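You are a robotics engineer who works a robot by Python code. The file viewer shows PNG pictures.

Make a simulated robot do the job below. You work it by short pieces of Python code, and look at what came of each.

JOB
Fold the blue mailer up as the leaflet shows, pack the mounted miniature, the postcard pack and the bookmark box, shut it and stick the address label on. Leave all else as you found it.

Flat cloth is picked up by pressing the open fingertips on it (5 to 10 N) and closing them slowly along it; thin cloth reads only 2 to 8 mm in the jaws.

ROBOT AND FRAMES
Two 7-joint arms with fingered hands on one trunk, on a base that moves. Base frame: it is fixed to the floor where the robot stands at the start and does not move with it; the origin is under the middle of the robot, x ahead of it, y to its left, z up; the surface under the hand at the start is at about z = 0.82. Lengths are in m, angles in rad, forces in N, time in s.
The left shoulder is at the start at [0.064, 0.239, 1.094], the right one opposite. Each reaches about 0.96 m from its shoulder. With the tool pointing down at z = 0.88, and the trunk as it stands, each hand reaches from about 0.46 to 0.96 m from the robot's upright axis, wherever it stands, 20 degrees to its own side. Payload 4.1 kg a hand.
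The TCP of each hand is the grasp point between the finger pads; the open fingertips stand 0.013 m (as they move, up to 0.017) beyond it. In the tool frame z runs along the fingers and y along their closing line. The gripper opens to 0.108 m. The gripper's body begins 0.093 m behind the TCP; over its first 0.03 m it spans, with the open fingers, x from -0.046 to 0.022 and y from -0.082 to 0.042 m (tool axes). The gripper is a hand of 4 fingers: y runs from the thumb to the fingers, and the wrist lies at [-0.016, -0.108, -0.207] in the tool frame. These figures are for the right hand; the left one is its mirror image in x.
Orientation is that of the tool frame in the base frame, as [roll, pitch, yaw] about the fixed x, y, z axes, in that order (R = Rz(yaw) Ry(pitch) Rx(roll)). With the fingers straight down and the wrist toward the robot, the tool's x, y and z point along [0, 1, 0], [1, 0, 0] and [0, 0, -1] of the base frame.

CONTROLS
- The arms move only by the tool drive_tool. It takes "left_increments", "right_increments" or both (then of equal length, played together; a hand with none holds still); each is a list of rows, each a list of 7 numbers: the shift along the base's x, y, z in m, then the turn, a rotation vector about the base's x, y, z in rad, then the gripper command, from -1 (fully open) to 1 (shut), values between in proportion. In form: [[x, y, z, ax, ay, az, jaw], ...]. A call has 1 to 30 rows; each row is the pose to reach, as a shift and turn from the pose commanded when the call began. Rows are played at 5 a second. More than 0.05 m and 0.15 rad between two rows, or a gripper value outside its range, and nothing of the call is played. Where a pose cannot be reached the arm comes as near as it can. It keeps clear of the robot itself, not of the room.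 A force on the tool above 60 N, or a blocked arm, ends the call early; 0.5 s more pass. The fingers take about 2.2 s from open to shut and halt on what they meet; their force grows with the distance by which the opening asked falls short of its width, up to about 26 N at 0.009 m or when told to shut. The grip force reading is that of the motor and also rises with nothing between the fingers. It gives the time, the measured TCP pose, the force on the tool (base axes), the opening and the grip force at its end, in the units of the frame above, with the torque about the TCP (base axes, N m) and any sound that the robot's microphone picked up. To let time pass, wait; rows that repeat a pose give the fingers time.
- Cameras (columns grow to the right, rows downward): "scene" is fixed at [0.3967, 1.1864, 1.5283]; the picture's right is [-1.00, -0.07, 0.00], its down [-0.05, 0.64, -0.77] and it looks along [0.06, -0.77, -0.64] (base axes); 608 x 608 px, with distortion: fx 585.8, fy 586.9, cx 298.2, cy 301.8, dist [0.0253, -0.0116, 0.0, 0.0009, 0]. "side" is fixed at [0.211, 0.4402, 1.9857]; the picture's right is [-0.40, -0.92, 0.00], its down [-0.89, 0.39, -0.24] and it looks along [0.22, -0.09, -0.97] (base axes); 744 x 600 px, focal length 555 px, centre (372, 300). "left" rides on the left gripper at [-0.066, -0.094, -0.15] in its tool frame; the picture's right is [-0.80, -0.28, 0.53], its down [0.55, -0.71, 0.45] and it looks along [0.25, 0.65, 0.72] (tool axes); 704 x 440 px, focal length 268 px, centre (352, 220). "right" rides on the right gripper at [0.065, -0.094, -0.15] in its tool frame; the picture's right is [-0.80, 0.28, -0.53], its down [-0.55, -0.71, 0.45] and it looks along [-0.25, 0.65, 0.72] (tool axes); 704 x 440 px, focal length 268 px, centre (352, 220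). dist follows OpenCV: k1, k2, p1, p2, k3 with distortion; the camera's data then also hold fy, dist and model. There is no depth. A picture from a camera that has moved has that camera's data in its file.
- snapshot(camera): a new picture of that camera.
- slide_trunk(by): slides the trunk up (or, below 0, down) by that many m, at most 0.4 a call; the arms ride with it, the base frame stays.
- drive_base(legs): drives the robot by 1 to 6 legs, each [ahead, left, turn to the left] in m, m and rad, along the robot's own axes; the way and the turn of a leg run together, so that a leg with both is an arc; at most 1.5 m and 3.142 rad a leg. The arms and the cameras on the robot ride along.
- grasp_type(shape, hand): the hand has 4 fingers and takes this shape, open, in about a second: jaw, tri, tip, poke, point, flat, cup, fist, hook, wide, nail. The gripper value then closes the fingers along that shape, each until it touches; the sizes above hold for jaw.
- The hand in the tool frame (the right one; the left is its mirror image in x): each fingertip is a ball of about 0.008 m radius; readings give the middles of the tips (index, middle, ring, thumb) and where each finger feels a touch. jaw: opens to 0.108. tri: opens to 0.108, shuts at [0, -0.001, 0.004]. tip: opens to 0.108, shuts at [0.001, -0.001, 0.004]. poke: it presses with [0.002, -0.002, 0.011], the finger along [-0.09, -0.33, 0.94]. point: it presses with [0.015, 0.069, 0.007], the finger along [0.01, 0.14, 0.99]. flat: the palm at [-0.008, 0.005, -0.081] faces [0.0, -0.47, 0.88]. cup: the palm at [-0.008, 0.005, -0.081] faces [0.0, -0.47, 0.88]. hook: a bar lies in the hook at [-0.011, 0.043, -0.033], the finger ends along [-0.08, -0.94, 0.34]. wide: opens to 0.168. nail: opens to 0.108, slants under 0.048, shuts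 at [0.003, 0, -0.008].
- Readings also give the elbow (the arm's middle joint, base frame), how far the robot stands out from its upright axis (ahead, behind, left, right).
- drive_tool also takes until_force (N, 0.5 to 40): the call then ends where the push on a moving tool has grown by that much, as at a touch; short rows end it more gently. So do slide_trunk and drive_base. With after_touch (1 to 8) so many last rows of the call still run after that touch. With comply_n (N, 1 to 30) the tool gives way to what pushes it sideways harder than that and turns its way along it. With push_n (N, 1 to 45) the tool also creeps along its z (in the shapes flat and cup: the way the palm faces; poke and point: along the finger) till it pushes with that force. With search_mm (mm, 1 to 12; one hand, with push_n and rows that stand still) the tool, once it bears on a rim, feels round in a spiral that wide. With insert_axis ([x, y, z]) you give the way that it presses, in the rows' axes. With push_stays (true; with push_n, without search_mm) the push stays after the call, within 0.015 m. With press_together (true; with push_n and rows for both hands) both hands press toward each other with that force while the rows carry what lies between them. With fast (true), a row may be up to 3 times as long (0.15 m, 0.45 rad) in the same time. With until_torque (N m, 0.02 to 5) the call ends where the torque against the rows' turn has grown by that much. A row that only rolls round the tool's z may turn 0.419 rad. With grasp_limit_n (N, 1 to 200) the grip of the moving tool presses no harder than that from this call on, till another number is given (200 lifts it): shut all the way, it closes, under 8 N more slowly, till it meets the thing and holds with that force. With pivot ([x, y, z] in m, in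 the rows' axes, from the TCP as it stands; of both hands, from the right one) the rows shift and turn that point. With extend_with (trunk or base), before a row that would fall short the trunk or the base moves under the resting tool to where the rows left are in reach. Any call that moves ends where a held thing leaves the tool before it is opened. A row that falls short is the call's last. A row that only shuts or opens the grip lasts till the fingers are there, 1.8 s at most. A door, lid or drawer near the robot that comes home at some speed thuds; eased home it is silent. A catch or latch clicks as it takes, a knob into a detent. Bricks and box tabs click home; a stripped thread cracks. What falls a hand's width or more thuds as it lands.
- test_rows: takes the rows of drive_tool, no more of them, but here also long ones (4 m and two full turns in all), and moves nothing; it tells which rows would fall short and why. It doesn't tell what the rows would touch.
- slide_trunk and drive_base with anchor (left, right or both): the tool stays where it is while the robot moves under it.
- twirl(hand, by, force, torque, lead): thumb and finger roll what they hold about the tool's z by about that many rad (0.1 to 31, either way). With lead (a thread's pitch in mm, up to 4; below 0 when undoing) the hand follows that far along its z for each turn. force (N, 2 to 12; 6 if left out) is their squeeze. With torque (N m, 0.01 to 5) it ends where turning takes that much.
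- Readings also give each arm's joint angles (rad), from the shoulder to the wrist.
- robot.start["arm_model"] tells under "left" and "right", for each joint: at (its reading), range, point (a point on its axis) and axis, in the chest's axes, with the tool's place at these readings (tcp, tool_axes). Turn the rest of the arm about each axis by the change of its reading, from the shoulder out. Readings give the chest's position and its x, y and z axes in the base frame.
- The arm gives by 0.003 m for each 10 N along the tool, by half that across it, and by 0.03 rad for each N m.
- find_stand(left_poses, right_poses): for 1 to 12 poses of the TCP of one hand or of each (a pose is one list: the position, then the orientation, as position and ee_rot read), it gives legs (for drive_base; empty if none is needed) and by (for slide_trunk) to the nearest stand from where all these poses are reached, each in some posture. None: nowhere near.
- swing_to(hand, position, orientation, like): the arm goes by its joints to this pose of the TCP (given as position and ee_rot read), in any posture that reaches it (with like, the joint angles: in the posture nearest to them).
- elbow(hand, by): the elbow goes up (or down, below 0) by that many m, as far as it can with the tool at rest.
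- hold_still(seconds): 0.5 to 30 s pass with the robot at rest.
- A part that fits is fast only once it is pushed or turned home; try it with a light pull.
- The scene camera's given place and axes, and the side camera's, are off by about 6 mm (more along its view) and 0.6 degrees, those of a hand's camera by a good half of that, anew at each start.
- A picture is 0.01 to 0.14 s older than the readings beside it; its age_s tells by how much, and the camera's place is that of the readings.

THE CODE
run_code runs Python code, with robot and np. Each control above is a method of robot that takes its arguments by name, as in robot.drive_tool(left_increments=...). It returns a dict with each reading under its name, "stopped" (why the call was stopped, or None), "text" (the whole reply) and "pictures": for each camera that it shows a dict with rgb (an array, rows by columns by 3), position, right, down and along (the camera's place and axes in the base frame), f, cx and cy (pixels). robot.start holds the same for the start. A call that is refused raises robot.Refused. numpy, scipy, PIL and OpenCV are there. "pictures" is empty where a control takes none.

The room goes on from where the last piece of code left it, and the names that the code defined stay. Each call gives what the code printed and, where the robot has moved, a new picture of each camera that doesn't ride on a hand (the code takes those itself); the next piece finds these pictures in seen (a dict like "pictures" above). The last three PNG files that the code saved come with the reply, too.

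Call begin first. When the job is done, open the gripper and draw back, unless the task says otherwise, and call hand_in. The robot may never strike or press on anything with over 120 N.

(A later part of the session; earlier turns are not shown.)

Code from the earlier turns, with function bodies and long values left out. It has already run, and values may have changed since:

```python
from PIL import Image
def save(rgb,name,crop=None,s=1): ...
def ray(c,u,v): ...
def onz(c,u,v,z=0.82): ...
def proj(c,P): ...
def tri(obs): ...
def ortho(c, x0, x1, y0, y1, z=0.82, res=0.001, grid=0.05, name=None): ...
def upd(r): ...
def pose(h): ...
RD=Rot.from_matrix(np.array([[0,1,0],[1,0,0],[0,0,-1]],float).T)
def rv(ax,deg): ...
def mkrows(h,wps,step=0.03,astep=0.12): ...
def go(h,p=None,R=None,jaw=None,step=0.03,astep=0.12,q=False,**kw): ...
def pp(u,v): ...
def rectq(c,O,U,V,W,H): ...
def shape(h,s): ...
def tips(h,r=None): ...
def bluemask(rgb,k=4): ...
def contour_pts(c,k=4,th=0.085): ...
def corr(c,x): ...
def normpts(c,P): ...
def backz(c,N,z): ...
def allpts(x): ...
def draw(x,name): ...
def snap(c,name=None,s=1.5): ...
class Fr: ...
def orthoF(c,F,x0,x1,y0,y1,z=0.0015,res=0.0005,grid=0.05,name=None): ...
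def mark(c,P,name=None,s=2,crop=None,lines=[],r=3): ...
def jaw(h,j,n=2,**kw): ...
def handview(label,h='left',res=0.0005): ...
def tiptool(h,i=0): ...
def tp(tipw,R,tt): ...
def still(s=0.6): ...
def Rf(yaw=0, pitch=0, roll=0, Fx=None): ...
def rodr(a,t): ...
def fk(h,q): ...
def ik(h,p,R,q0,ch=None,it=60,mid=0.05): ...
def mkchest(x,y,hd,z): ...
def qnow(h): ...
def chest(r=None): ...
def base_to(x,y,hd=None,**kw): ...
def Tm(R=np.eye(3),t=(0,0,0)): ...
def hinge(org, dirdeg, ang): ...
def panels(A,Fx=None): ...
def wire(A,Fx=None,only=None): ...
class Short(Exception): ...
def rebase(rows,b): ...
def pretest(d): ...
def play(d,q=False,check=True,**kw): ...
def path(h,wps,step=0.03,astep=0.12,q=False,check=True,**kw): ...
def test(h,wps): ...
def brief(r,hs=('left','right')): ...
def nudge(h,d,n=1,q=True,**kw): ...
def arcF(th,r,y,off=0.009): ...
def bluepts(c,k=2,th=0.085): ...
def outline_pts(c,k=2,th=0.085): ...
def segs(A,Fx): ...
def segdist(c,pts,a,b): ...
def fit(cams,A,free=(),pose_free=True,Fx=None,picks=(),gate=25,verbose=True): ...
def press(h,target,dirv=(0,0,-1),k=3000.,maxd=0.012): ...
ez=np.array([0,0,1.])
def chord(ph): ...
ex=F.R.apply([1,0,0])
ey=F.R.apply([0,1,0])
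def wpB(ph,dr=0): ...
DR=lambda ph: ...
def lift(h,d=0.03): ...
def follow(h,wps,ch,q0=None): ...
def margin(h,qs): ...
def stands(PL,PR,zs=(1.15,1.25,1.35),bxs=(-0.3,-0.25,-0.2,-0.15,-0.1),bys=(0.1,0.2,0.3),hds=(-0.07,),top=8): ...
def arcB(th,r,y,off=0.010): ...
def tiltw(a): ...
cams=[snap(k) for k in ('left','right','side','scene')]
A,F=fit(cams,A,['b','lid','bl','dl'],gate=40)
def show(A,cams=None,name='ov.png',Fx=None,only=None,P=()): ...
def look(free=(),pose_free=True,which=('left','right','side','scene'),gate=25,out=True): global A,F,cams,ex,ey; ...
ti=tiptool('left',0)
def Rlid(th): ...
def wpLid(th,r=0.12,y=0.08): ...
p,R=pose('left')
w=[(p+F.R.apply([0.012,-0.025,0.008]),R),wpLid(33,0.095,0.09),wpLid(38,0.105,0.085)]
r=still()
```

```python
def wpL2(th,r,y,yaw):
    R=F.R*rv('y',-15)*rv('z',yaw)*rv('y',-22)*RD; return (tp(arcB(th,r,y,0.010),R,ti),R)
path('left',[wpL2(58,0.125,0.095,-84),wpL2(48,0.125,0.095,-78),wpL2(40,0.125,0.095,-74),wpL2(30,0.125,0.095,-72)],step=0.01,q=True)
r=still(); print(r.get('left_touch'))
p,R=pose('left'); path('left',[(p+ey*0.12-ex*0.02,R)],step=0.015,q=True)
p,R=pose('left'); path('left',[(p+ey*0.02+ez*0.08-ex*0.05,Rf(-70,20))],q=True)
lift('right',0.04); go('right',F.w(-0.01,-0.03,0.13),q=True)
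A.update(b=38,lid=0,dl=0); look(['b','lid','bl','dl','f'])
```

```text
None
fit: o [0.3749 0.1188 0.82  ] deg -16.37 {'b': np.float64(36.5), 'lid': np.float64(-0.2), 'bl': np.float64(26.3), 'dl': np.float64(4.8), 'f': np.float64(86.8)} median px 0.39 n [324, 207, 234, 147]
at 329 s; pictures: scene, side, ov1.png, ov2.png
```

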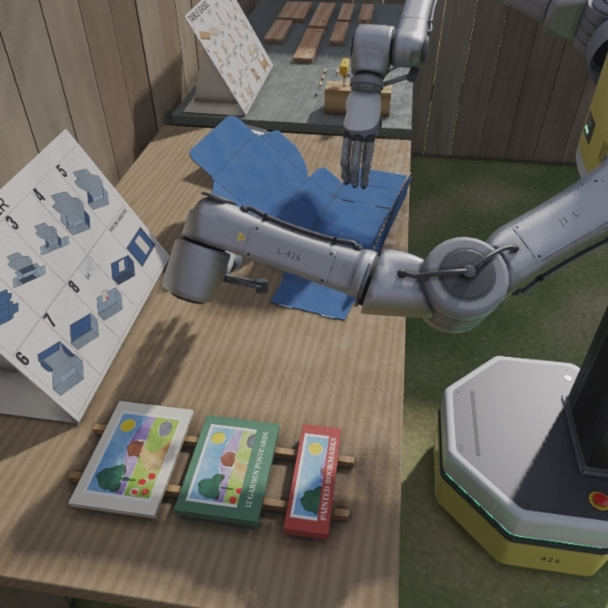

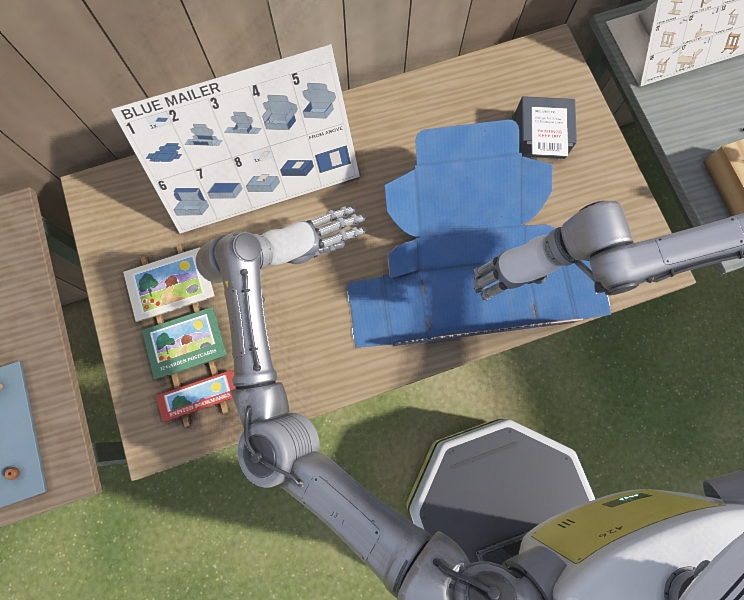

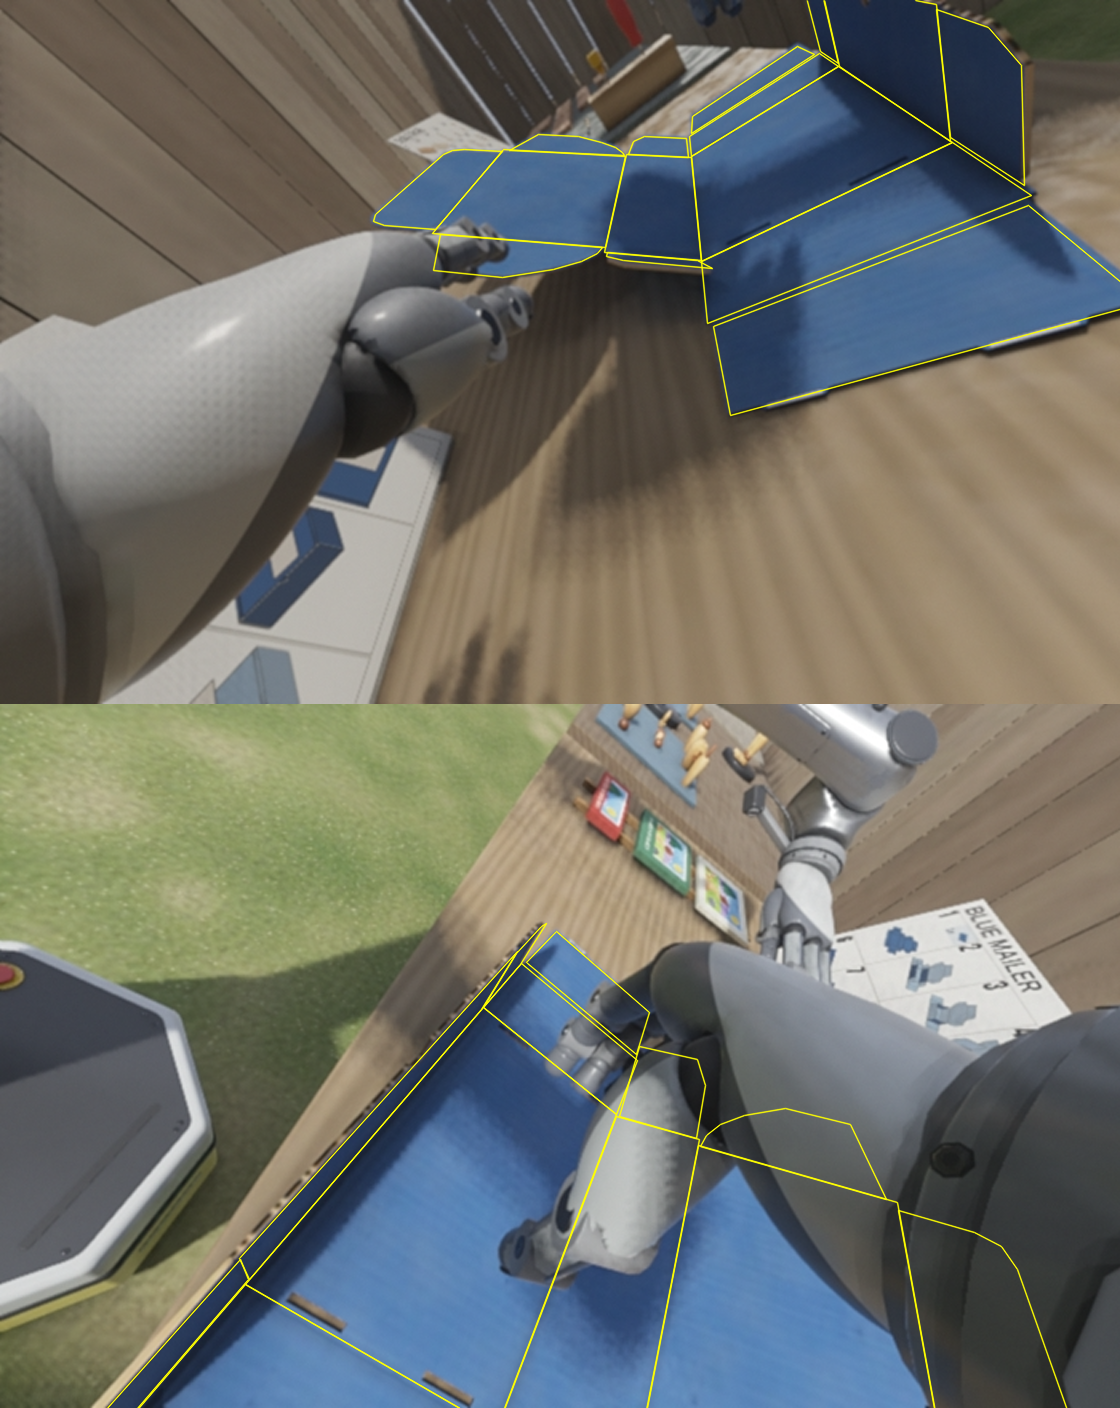

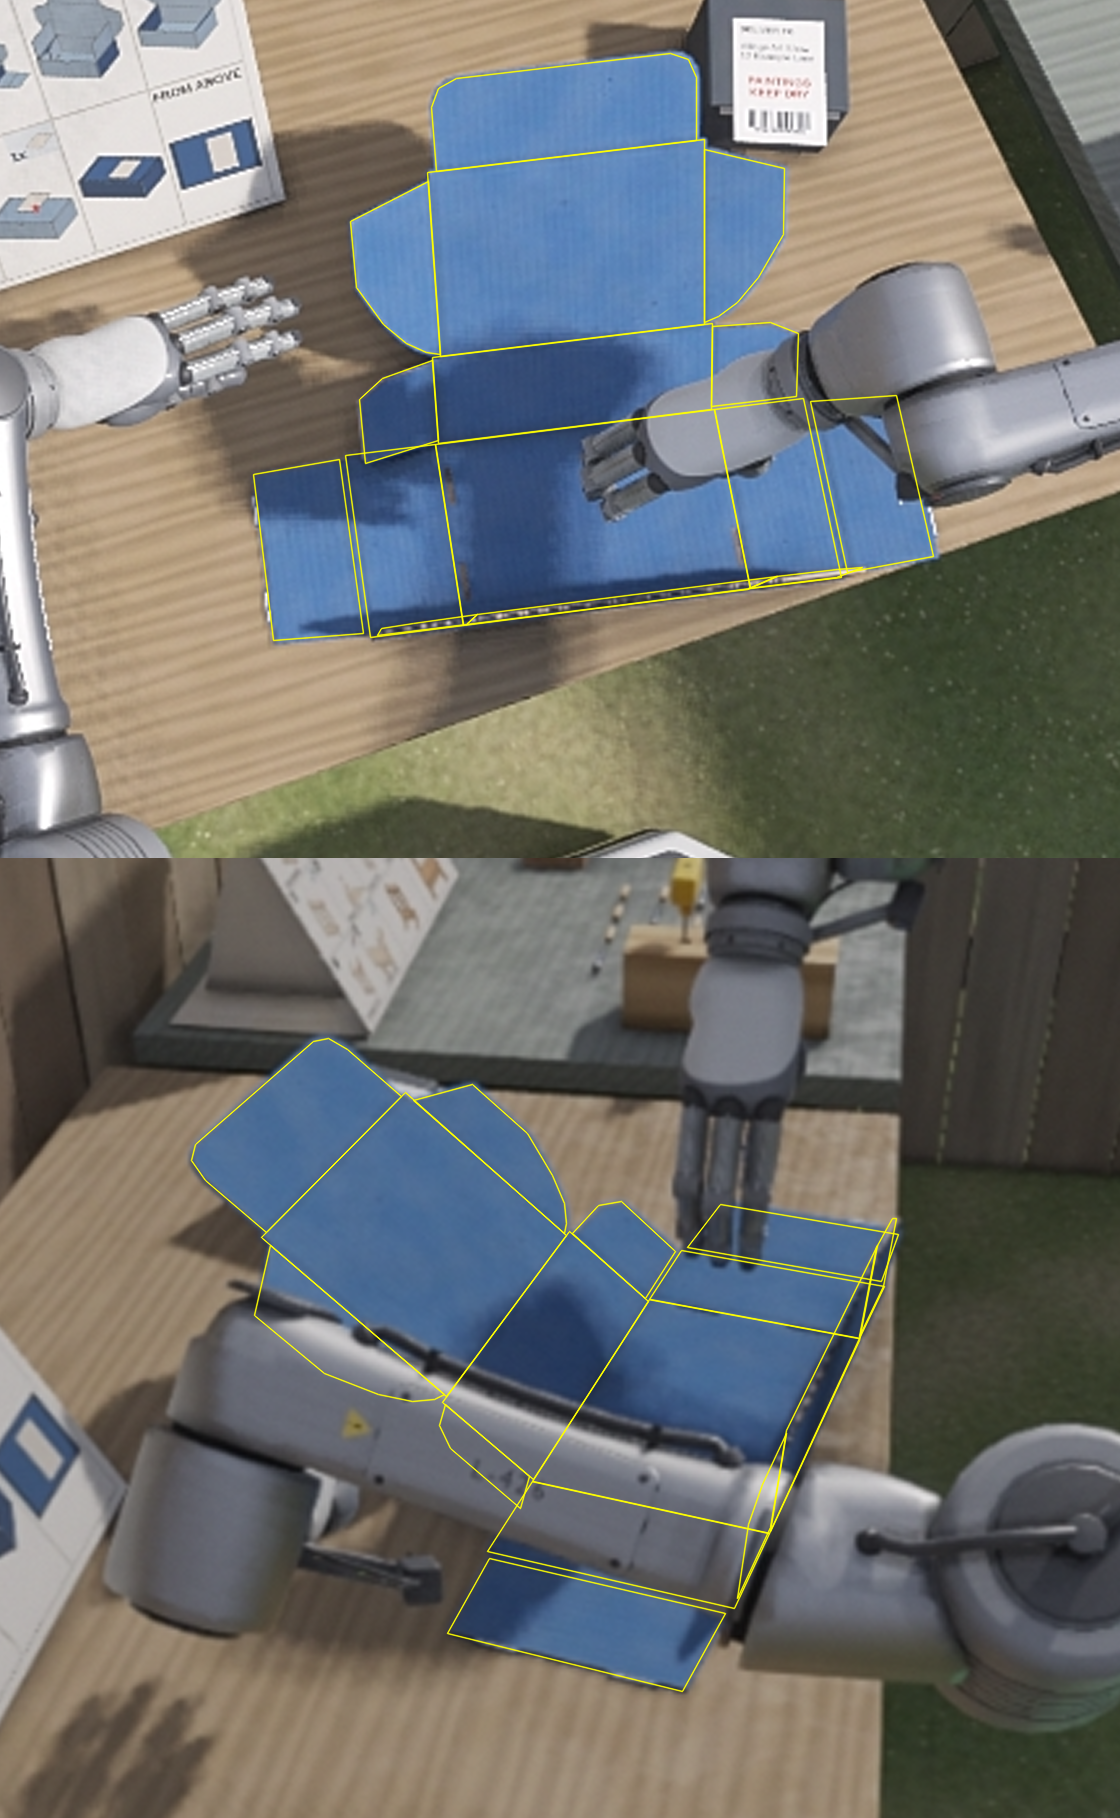

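```python
def grab_front(h='right',y=-0.025,lim=8):
    xw=-0.0775-0.045*np.cos(np.radians(A['f']))+0.002
    jaw(h,0.2,2)
    path(h,[(F.w(xw,y,0.125),Rf(0,0))],q=True); path(h,[(F.w(xw,y,0.047),Rf(0,0))],step=0.015,q=True)
    jaw(h,1.0,3,grasp_limit_n=lim); r=still(); brief(r,[h])
def carry(h,Fn,dz=0.002,step=0.01):
    global F
    p,R=pose(h); pl=F.l(p); Rl=F.R.inv()*R; ws=[]
    for t in (0.25,0.5,0.75,1):
        Ft=Fr(F.o+(Fn.o-F.o)*t,F.deg+(Fn.deg-F.deg)*t); ws.append((Ft.w(pl+[0,0,dz*(t<1)]),Ft.R*Rl))
    path(h,ws,step=step,astep=0.05,q=True); F=Fn
def letgo(h,up=0.085):
    jaw(h,0.2,3); still(); p,R=pose(h); path(h,[(p+[0,0,up],R)],step=0.015,q=True); jaw(h,0.2,1,grasp_limit_n=200)
p,R=pose('left'); path('left',[(p+ey*0.05+ez*0.03-ex*0.03,R)],q=True)
go('right',F.w(-0.04,-0.03,0.14),Rf(40,0),q=True)
grab_front(); carry('right',Fr([0.385,0.145,0.82],-2.0)); letgo('right')
look(['b','f'])
```

```text
t=340.5 stopped=None
 right pF=[-0.078  -0.025   0.0455] F=[0.7, -0.9, 0.1] T=[-0.03, -0.05, -0.03] gap=0.0001 ff=7.6 q=[ 1.41  0.59 -1.74  2.4   0.7  -1.76  2.39]
  | right_touch: [[0.0087, -0.0024, 0.0045], -, [-0.0284, -0.0017, 0.0002], [0.0004, -0.0048, 0.003]]
fit: o [0.3834 0.1408 0.82  ] deg -4.13 {'b': np.float64(34.0), 'f': np.float64(86.5)} median px 0.55 n [335, 491, 311, 162]
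at 347 s; pictures: scene, side, ov1.png, ov2.png
```

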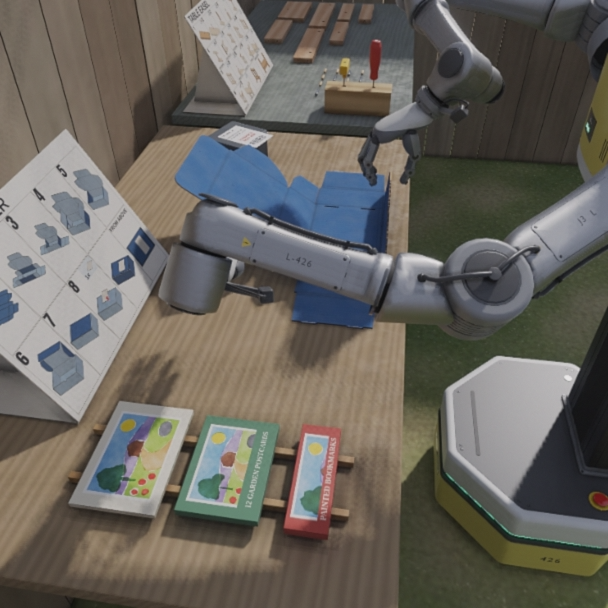

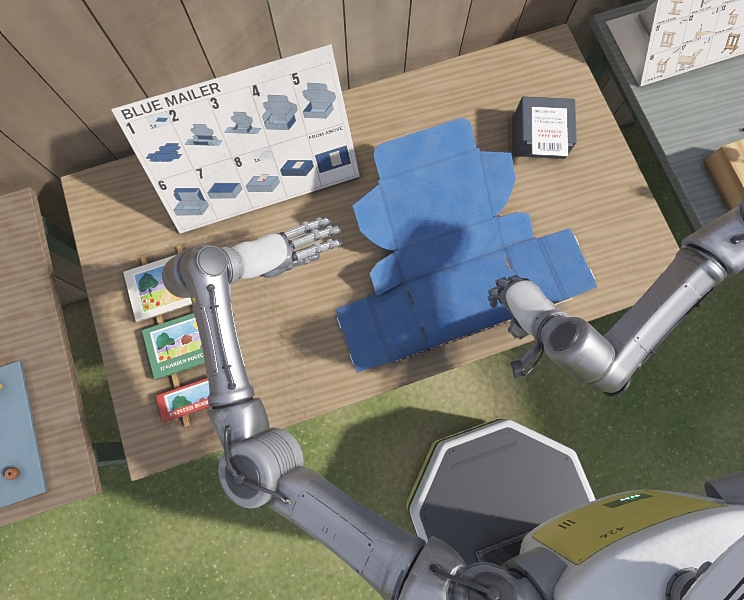

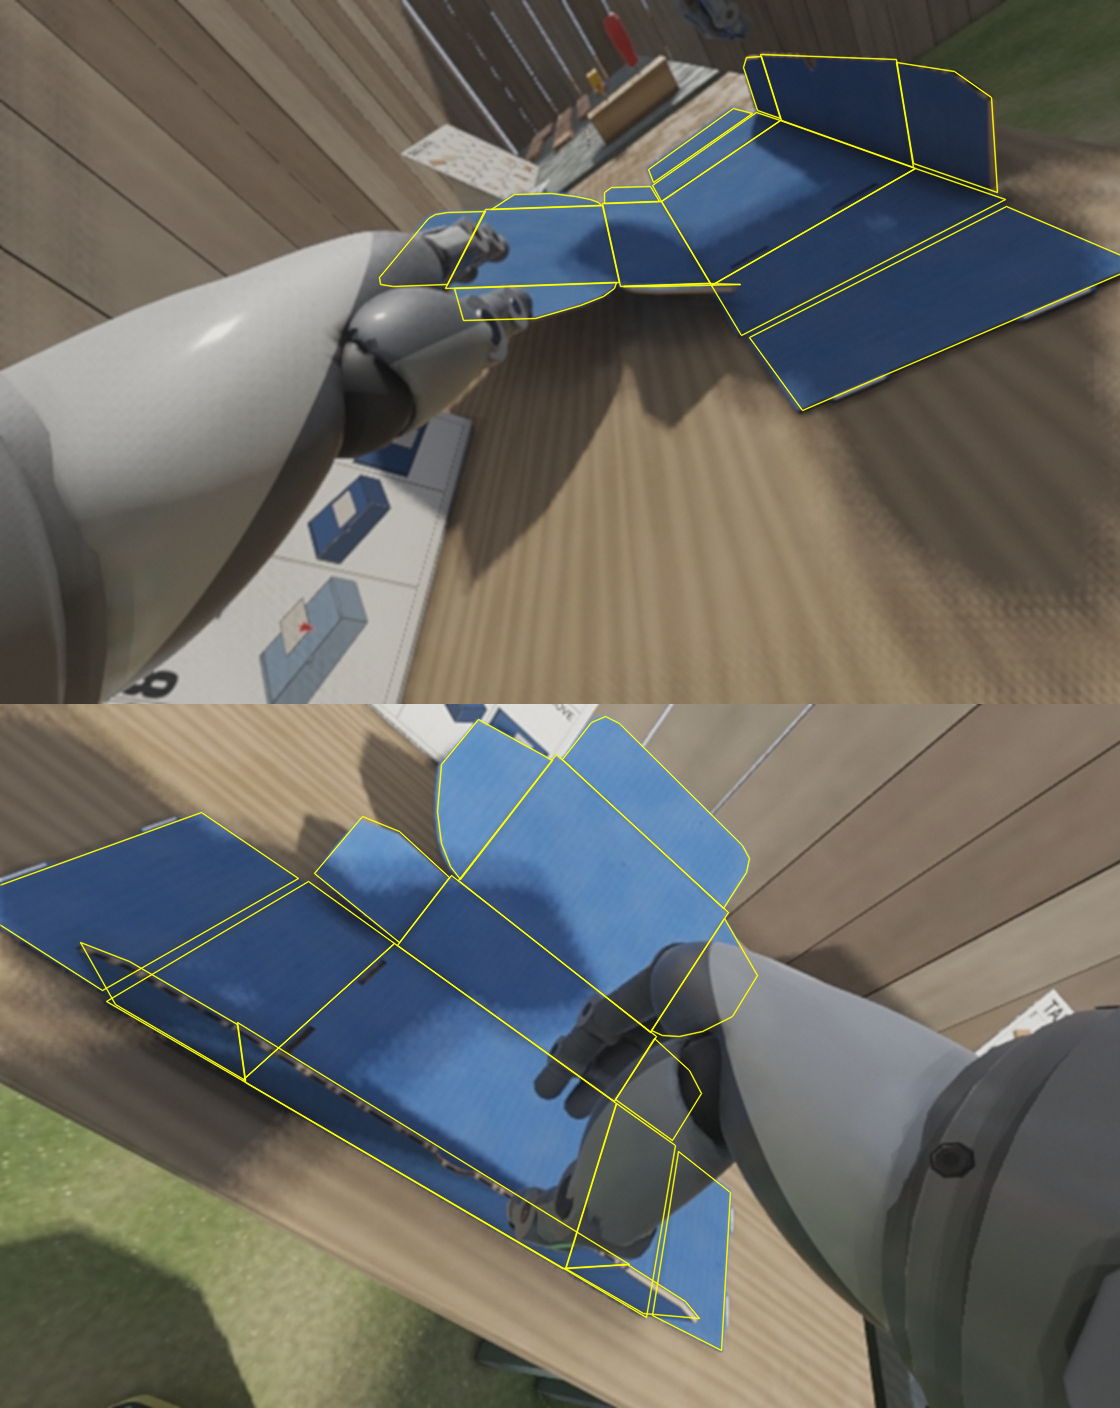

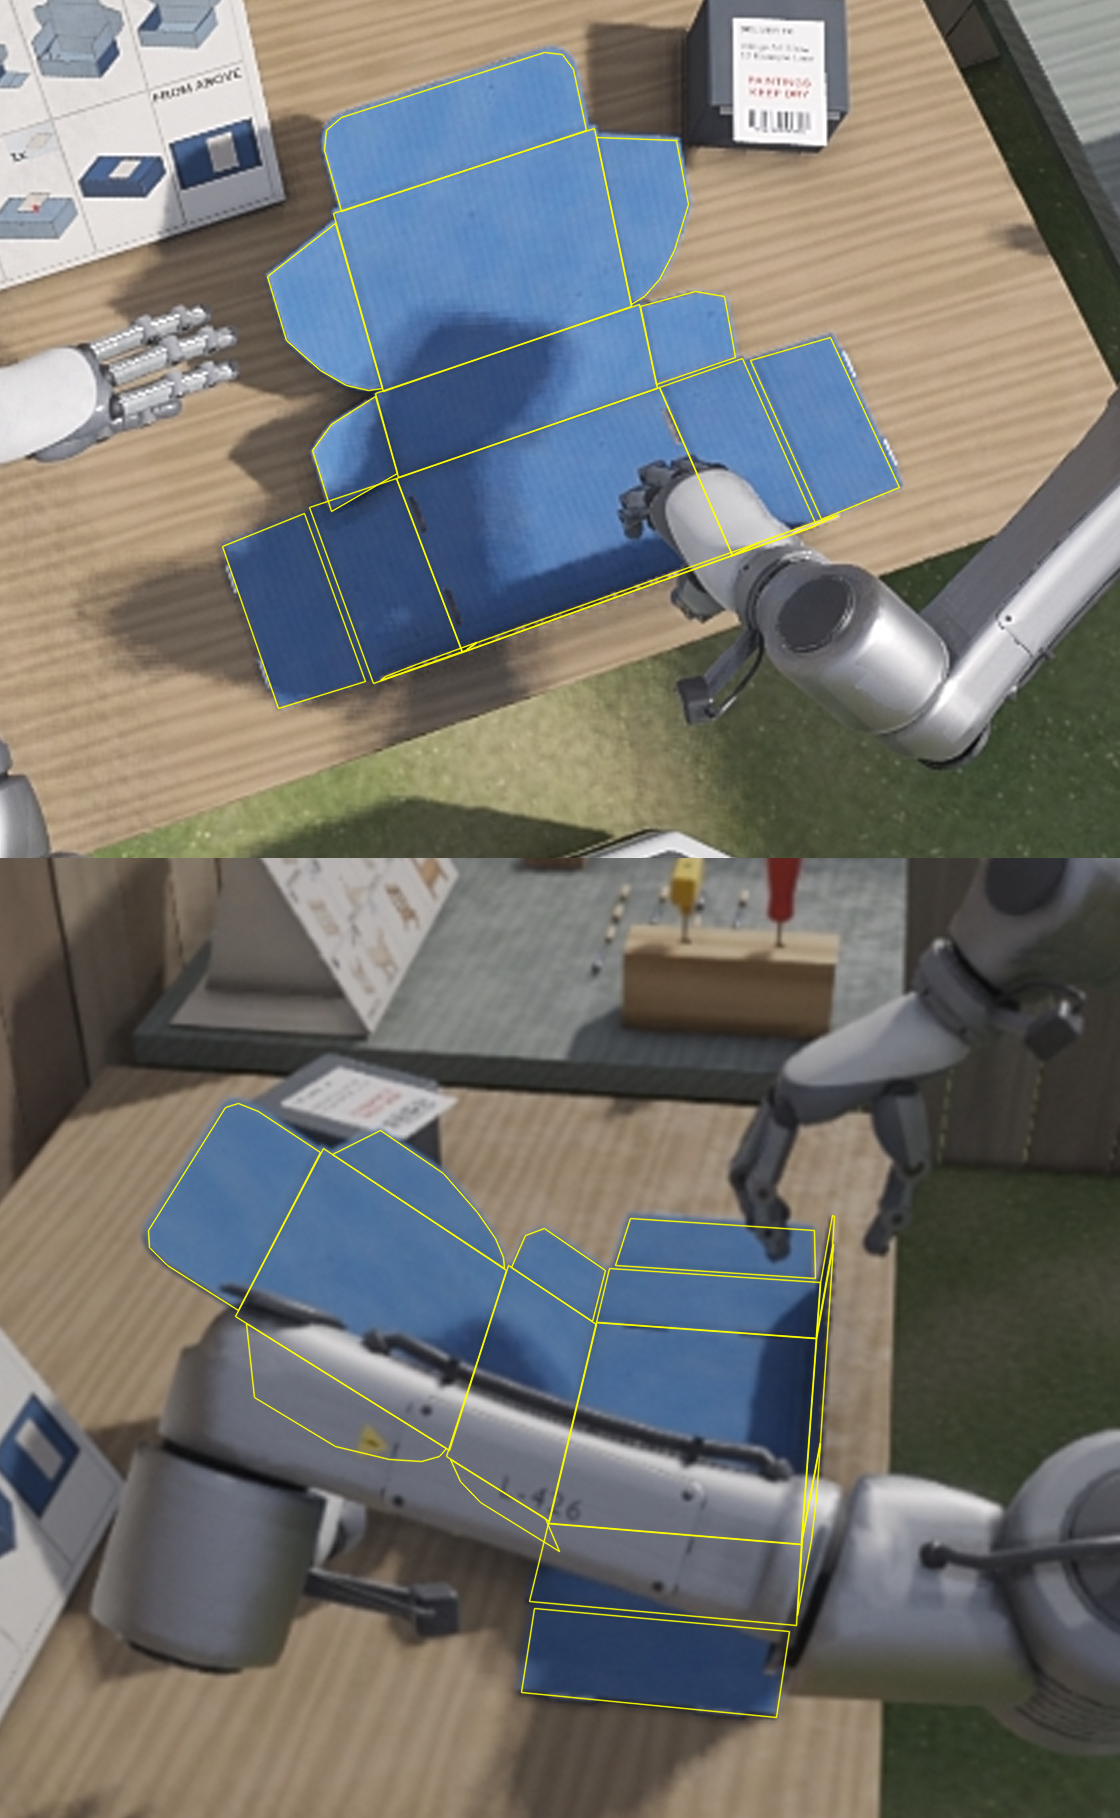

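```python
jaw('right',-0.85,2)
RRp=Rf(13,0)
path('right',[(F.w(-0.01,-0.15,0.14),RRp),(F.w(0.0,-0.238,0.10),RRp),(F.w(0.0,-0.238,0.019),RRp)],q=True); press('right',24,maxd=0.016); print(F.l(tips('right')))
def Rlid(th):
    pitch=np.interp(th,[30,55],[24,28]); yaw=np.interp(th,[30,45,75],[-80,-86,-97]); rho=np.interp(th,[30,60,126],[15,20,55])
    return F.R*rv('y',-rho)*rv('z',yaw)*rv('y',-pitch)*RD
def wpLid(th,r=0.15,y=0.085):
    R=Rlid(th); return (tp(arcB(th,r,y,0.010),R,ti),R)
w=[wpLid(24,0.15,0.22),wpLid(24,0.15,0.085)]
test('left',w+[wpLid(t) for t in range(30,141,10)])
```

```text
right press 22.9 N after 0.0142 ['right_touch: [-, [-0.0103, 0.0579, 0.0137], -, [-0.0043, -0.0641, 0.0101]]']
[[ 0.0549 -0.2139  0.0129]
 [ 0.0594 -0.2322  0.0127]
 [ 0.0629 -0.25    0.0164]
 [-0.0544 -0.2548  0.0116]]
left hand would fall short: row 4, 5, 6 (row 4: the arm is stretched; short by 0.006 m and 0.017 rad; another posture of the arm reaches the last pose; with extend_with the robot looks for a place from which the rows are in reach)
at 359 s; pictures: scene, side
```

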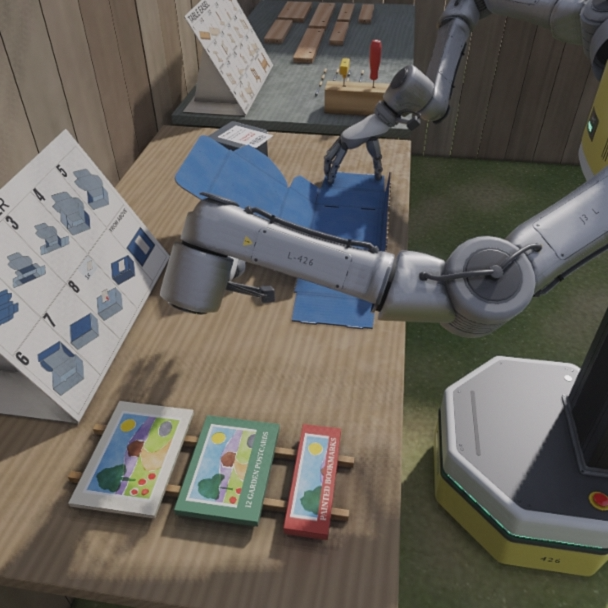

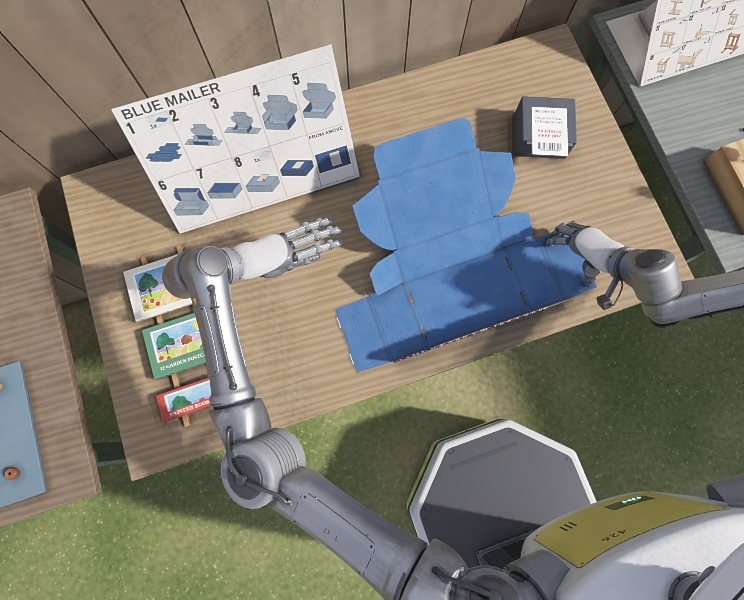

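```python
def Rlid(th):
    pitch=np.interp(th,[30,55],[23,28]); yaw=np.interp(th,[25,45,75],[-72,-82,-97]); rho=np.interp(th,[30,60,126],[15,20,55])
    return F.R*rv('y',-rho)*rv('z',yaw)*rv('y',-pitch)*RD
def wpLid(th,r=None,y=0.085):
    R=Rlid(th); r=r or np.interp(th,[30,70],[0.135,0.15]); return (tp(arcB(th,r,y,0.010),R,ti),R)
w=[wpLid(23,0.135,0.215),wpLid(23,0.135,0.085)]
if test('left',w+[wpLid(t) for t in range(30,141,10)]):
    path('left',w,step=0.015,q=True); r=still(); print(r.get('left_touch'))
    path('left',[wpLid(t) for t in range(30,96,8)],step=0.008,q=True); r=still(); brief(r)
    A.update(b=88,lid=12); look(['b','lid','bl','dl'])
```

```text
every row is in reach
None
t=370.4 stopped=None
 left pF=[0.1424 0.1617 0.1055] F=[1.6, 1.1, -0.6] T=[0.04, 0.05, 0.06] gap=0.0002 ff=0.1 q=[ 0.72  0.82 -0.42  1.6   1.9  -1.11 -1.61]
 right pF=[ 0.0009 -0.2353  0.014 ] F=[-1.4, -0.3, 20.9] T=[-0.12, -0.09, 0.09] gap=0.1010 ff=3.3 q=[ 1.17  1.24 -1.74  2.24  0.35 -0.9   1.57]
  | left_touch: [[-0.0203, 0.0961, -0.043], -, -, -]
  | right_touch: [[0.0092, 0.0556, 0.0121], [-0.0107, 0.0622, 0.0119], -, [-0.0058, -0.063, 0.0101]]
fit: o [0.3864 0.1398 0.82  ] deg -4.87 {'b': np.float64(91.9), 'lid': np.float64(4.5), 'bl': np.float64(30.0), 'dl': np.float64(9.8)} median px 1.11 n [442, 402, 215, 132]
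at 371 s; pictures: scene, side, ov1.png, ov2.png
```

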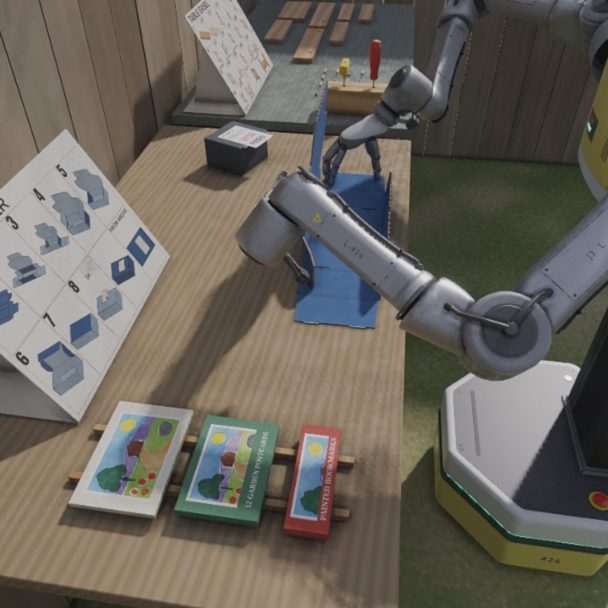

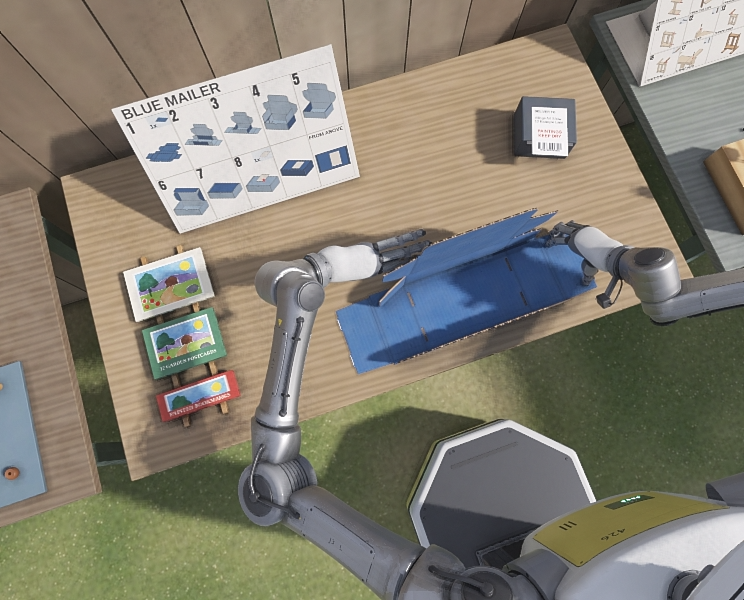

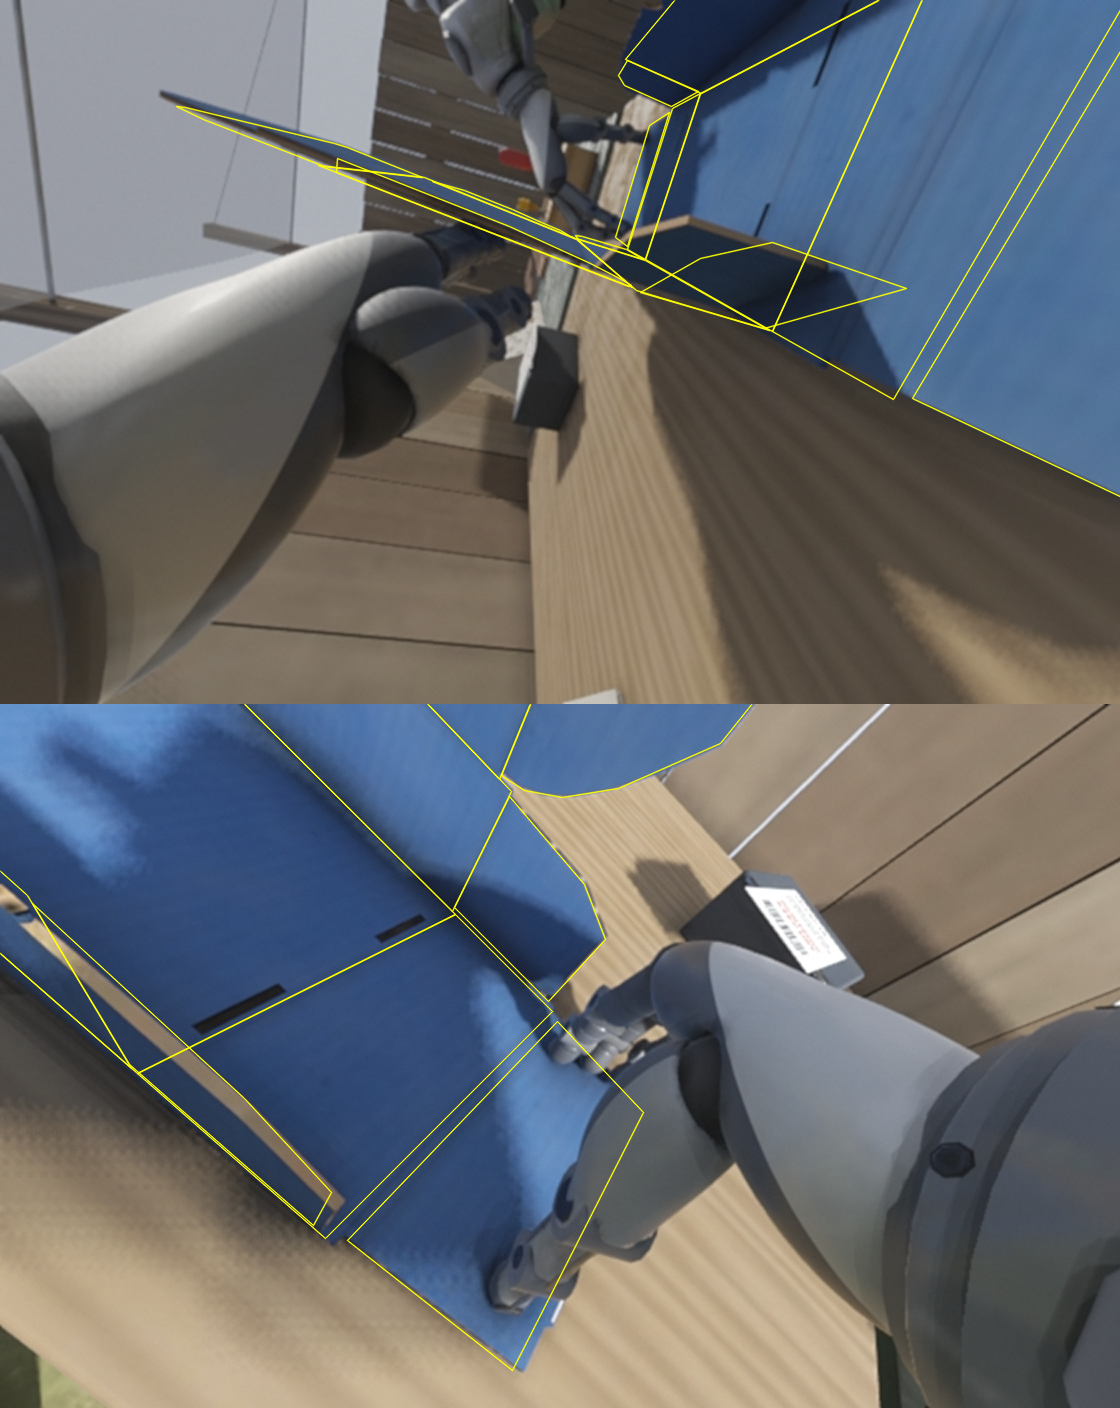

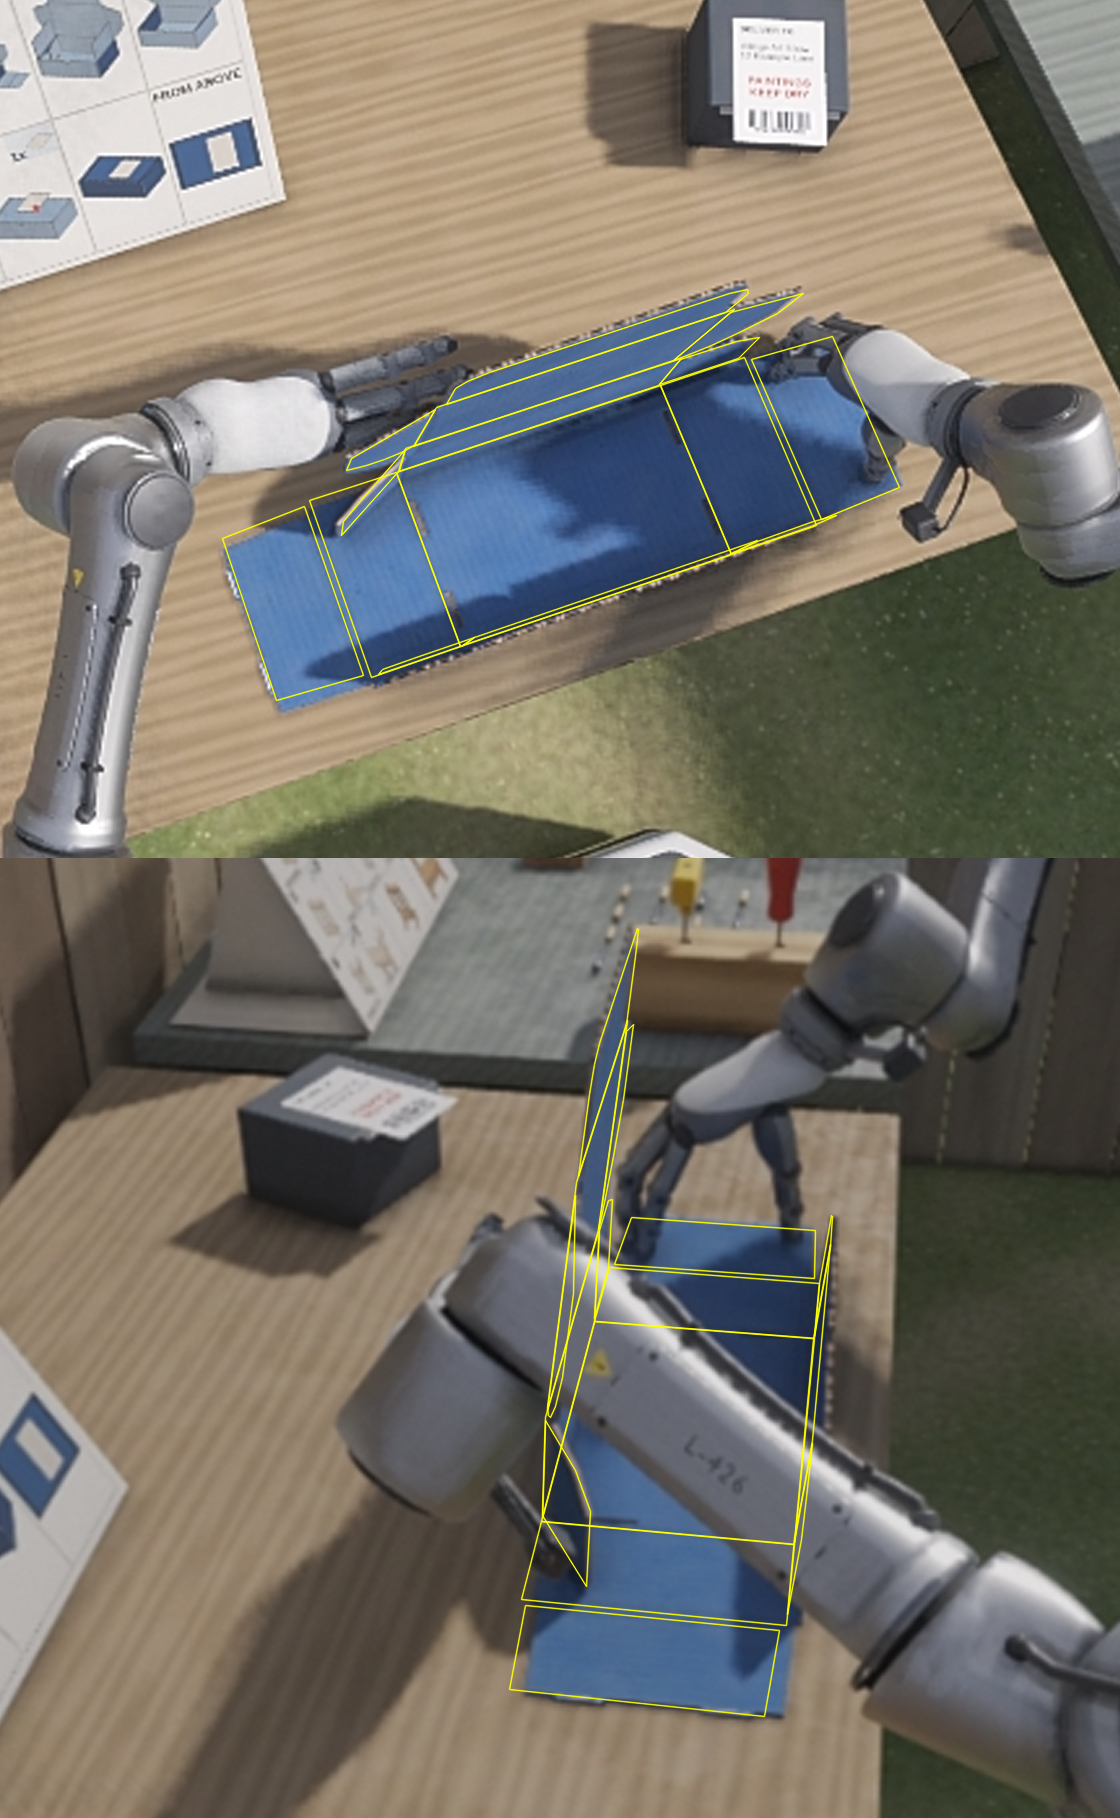

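```python
F=Fr([0.3825,0.1408,0.82],-4.0)
path('left',[wpLid(t,np.interp(t,[95,110],[0.145,0.135])) for t in (98,104,110,116,122,127)],step=0.008,q=True); r=still(); brief(r)
A.update(b=122,lid=10,bl=8); look(['b','lid','bl','dl'])
```

```text
t=374.1 stopped=None
 left pF=[0.0793 0.1601 0.0901] F=[1.8, 0.2, 0.6] T=[-0.04, 0.09, 0.13] gap=0.0001 ff=0.1 q=[ 0.45  0.88 -0.36  1.95  1.78 -0.88 -1.76]
 right pF=[ 0.0011 -0.2353  0.014 ] F=[-0.6, -0.8, 21.4] T=[-0.16, -0.11, 0.16] gap=0.1010 ff=3.3 q=[ 1.17  1.24 -1.74  2.24  0.35 -0.9   1.57]
  | left_touch: [[-0.0211, 0.0936, -0.0419], -, -, -]
  | right_touch: [[0.0092, 0.0557, 0.0115], [-0.0107, 0.0616, 0.0111], -, [-0.0055, -0.0626, 0.0095]]
fit: o [0.3827 0.1359 0.82  ] deg -3.89 {'b': np.float64(123.8), 'lid': np.float64(8.6), 'bl': np.float64(10.1), 'dl': np.float64(3.3)} median px 0.91 n [363, 408, 160, 152]
at 374 s; pictures: scene, side, ov1.png, ov2.png
```

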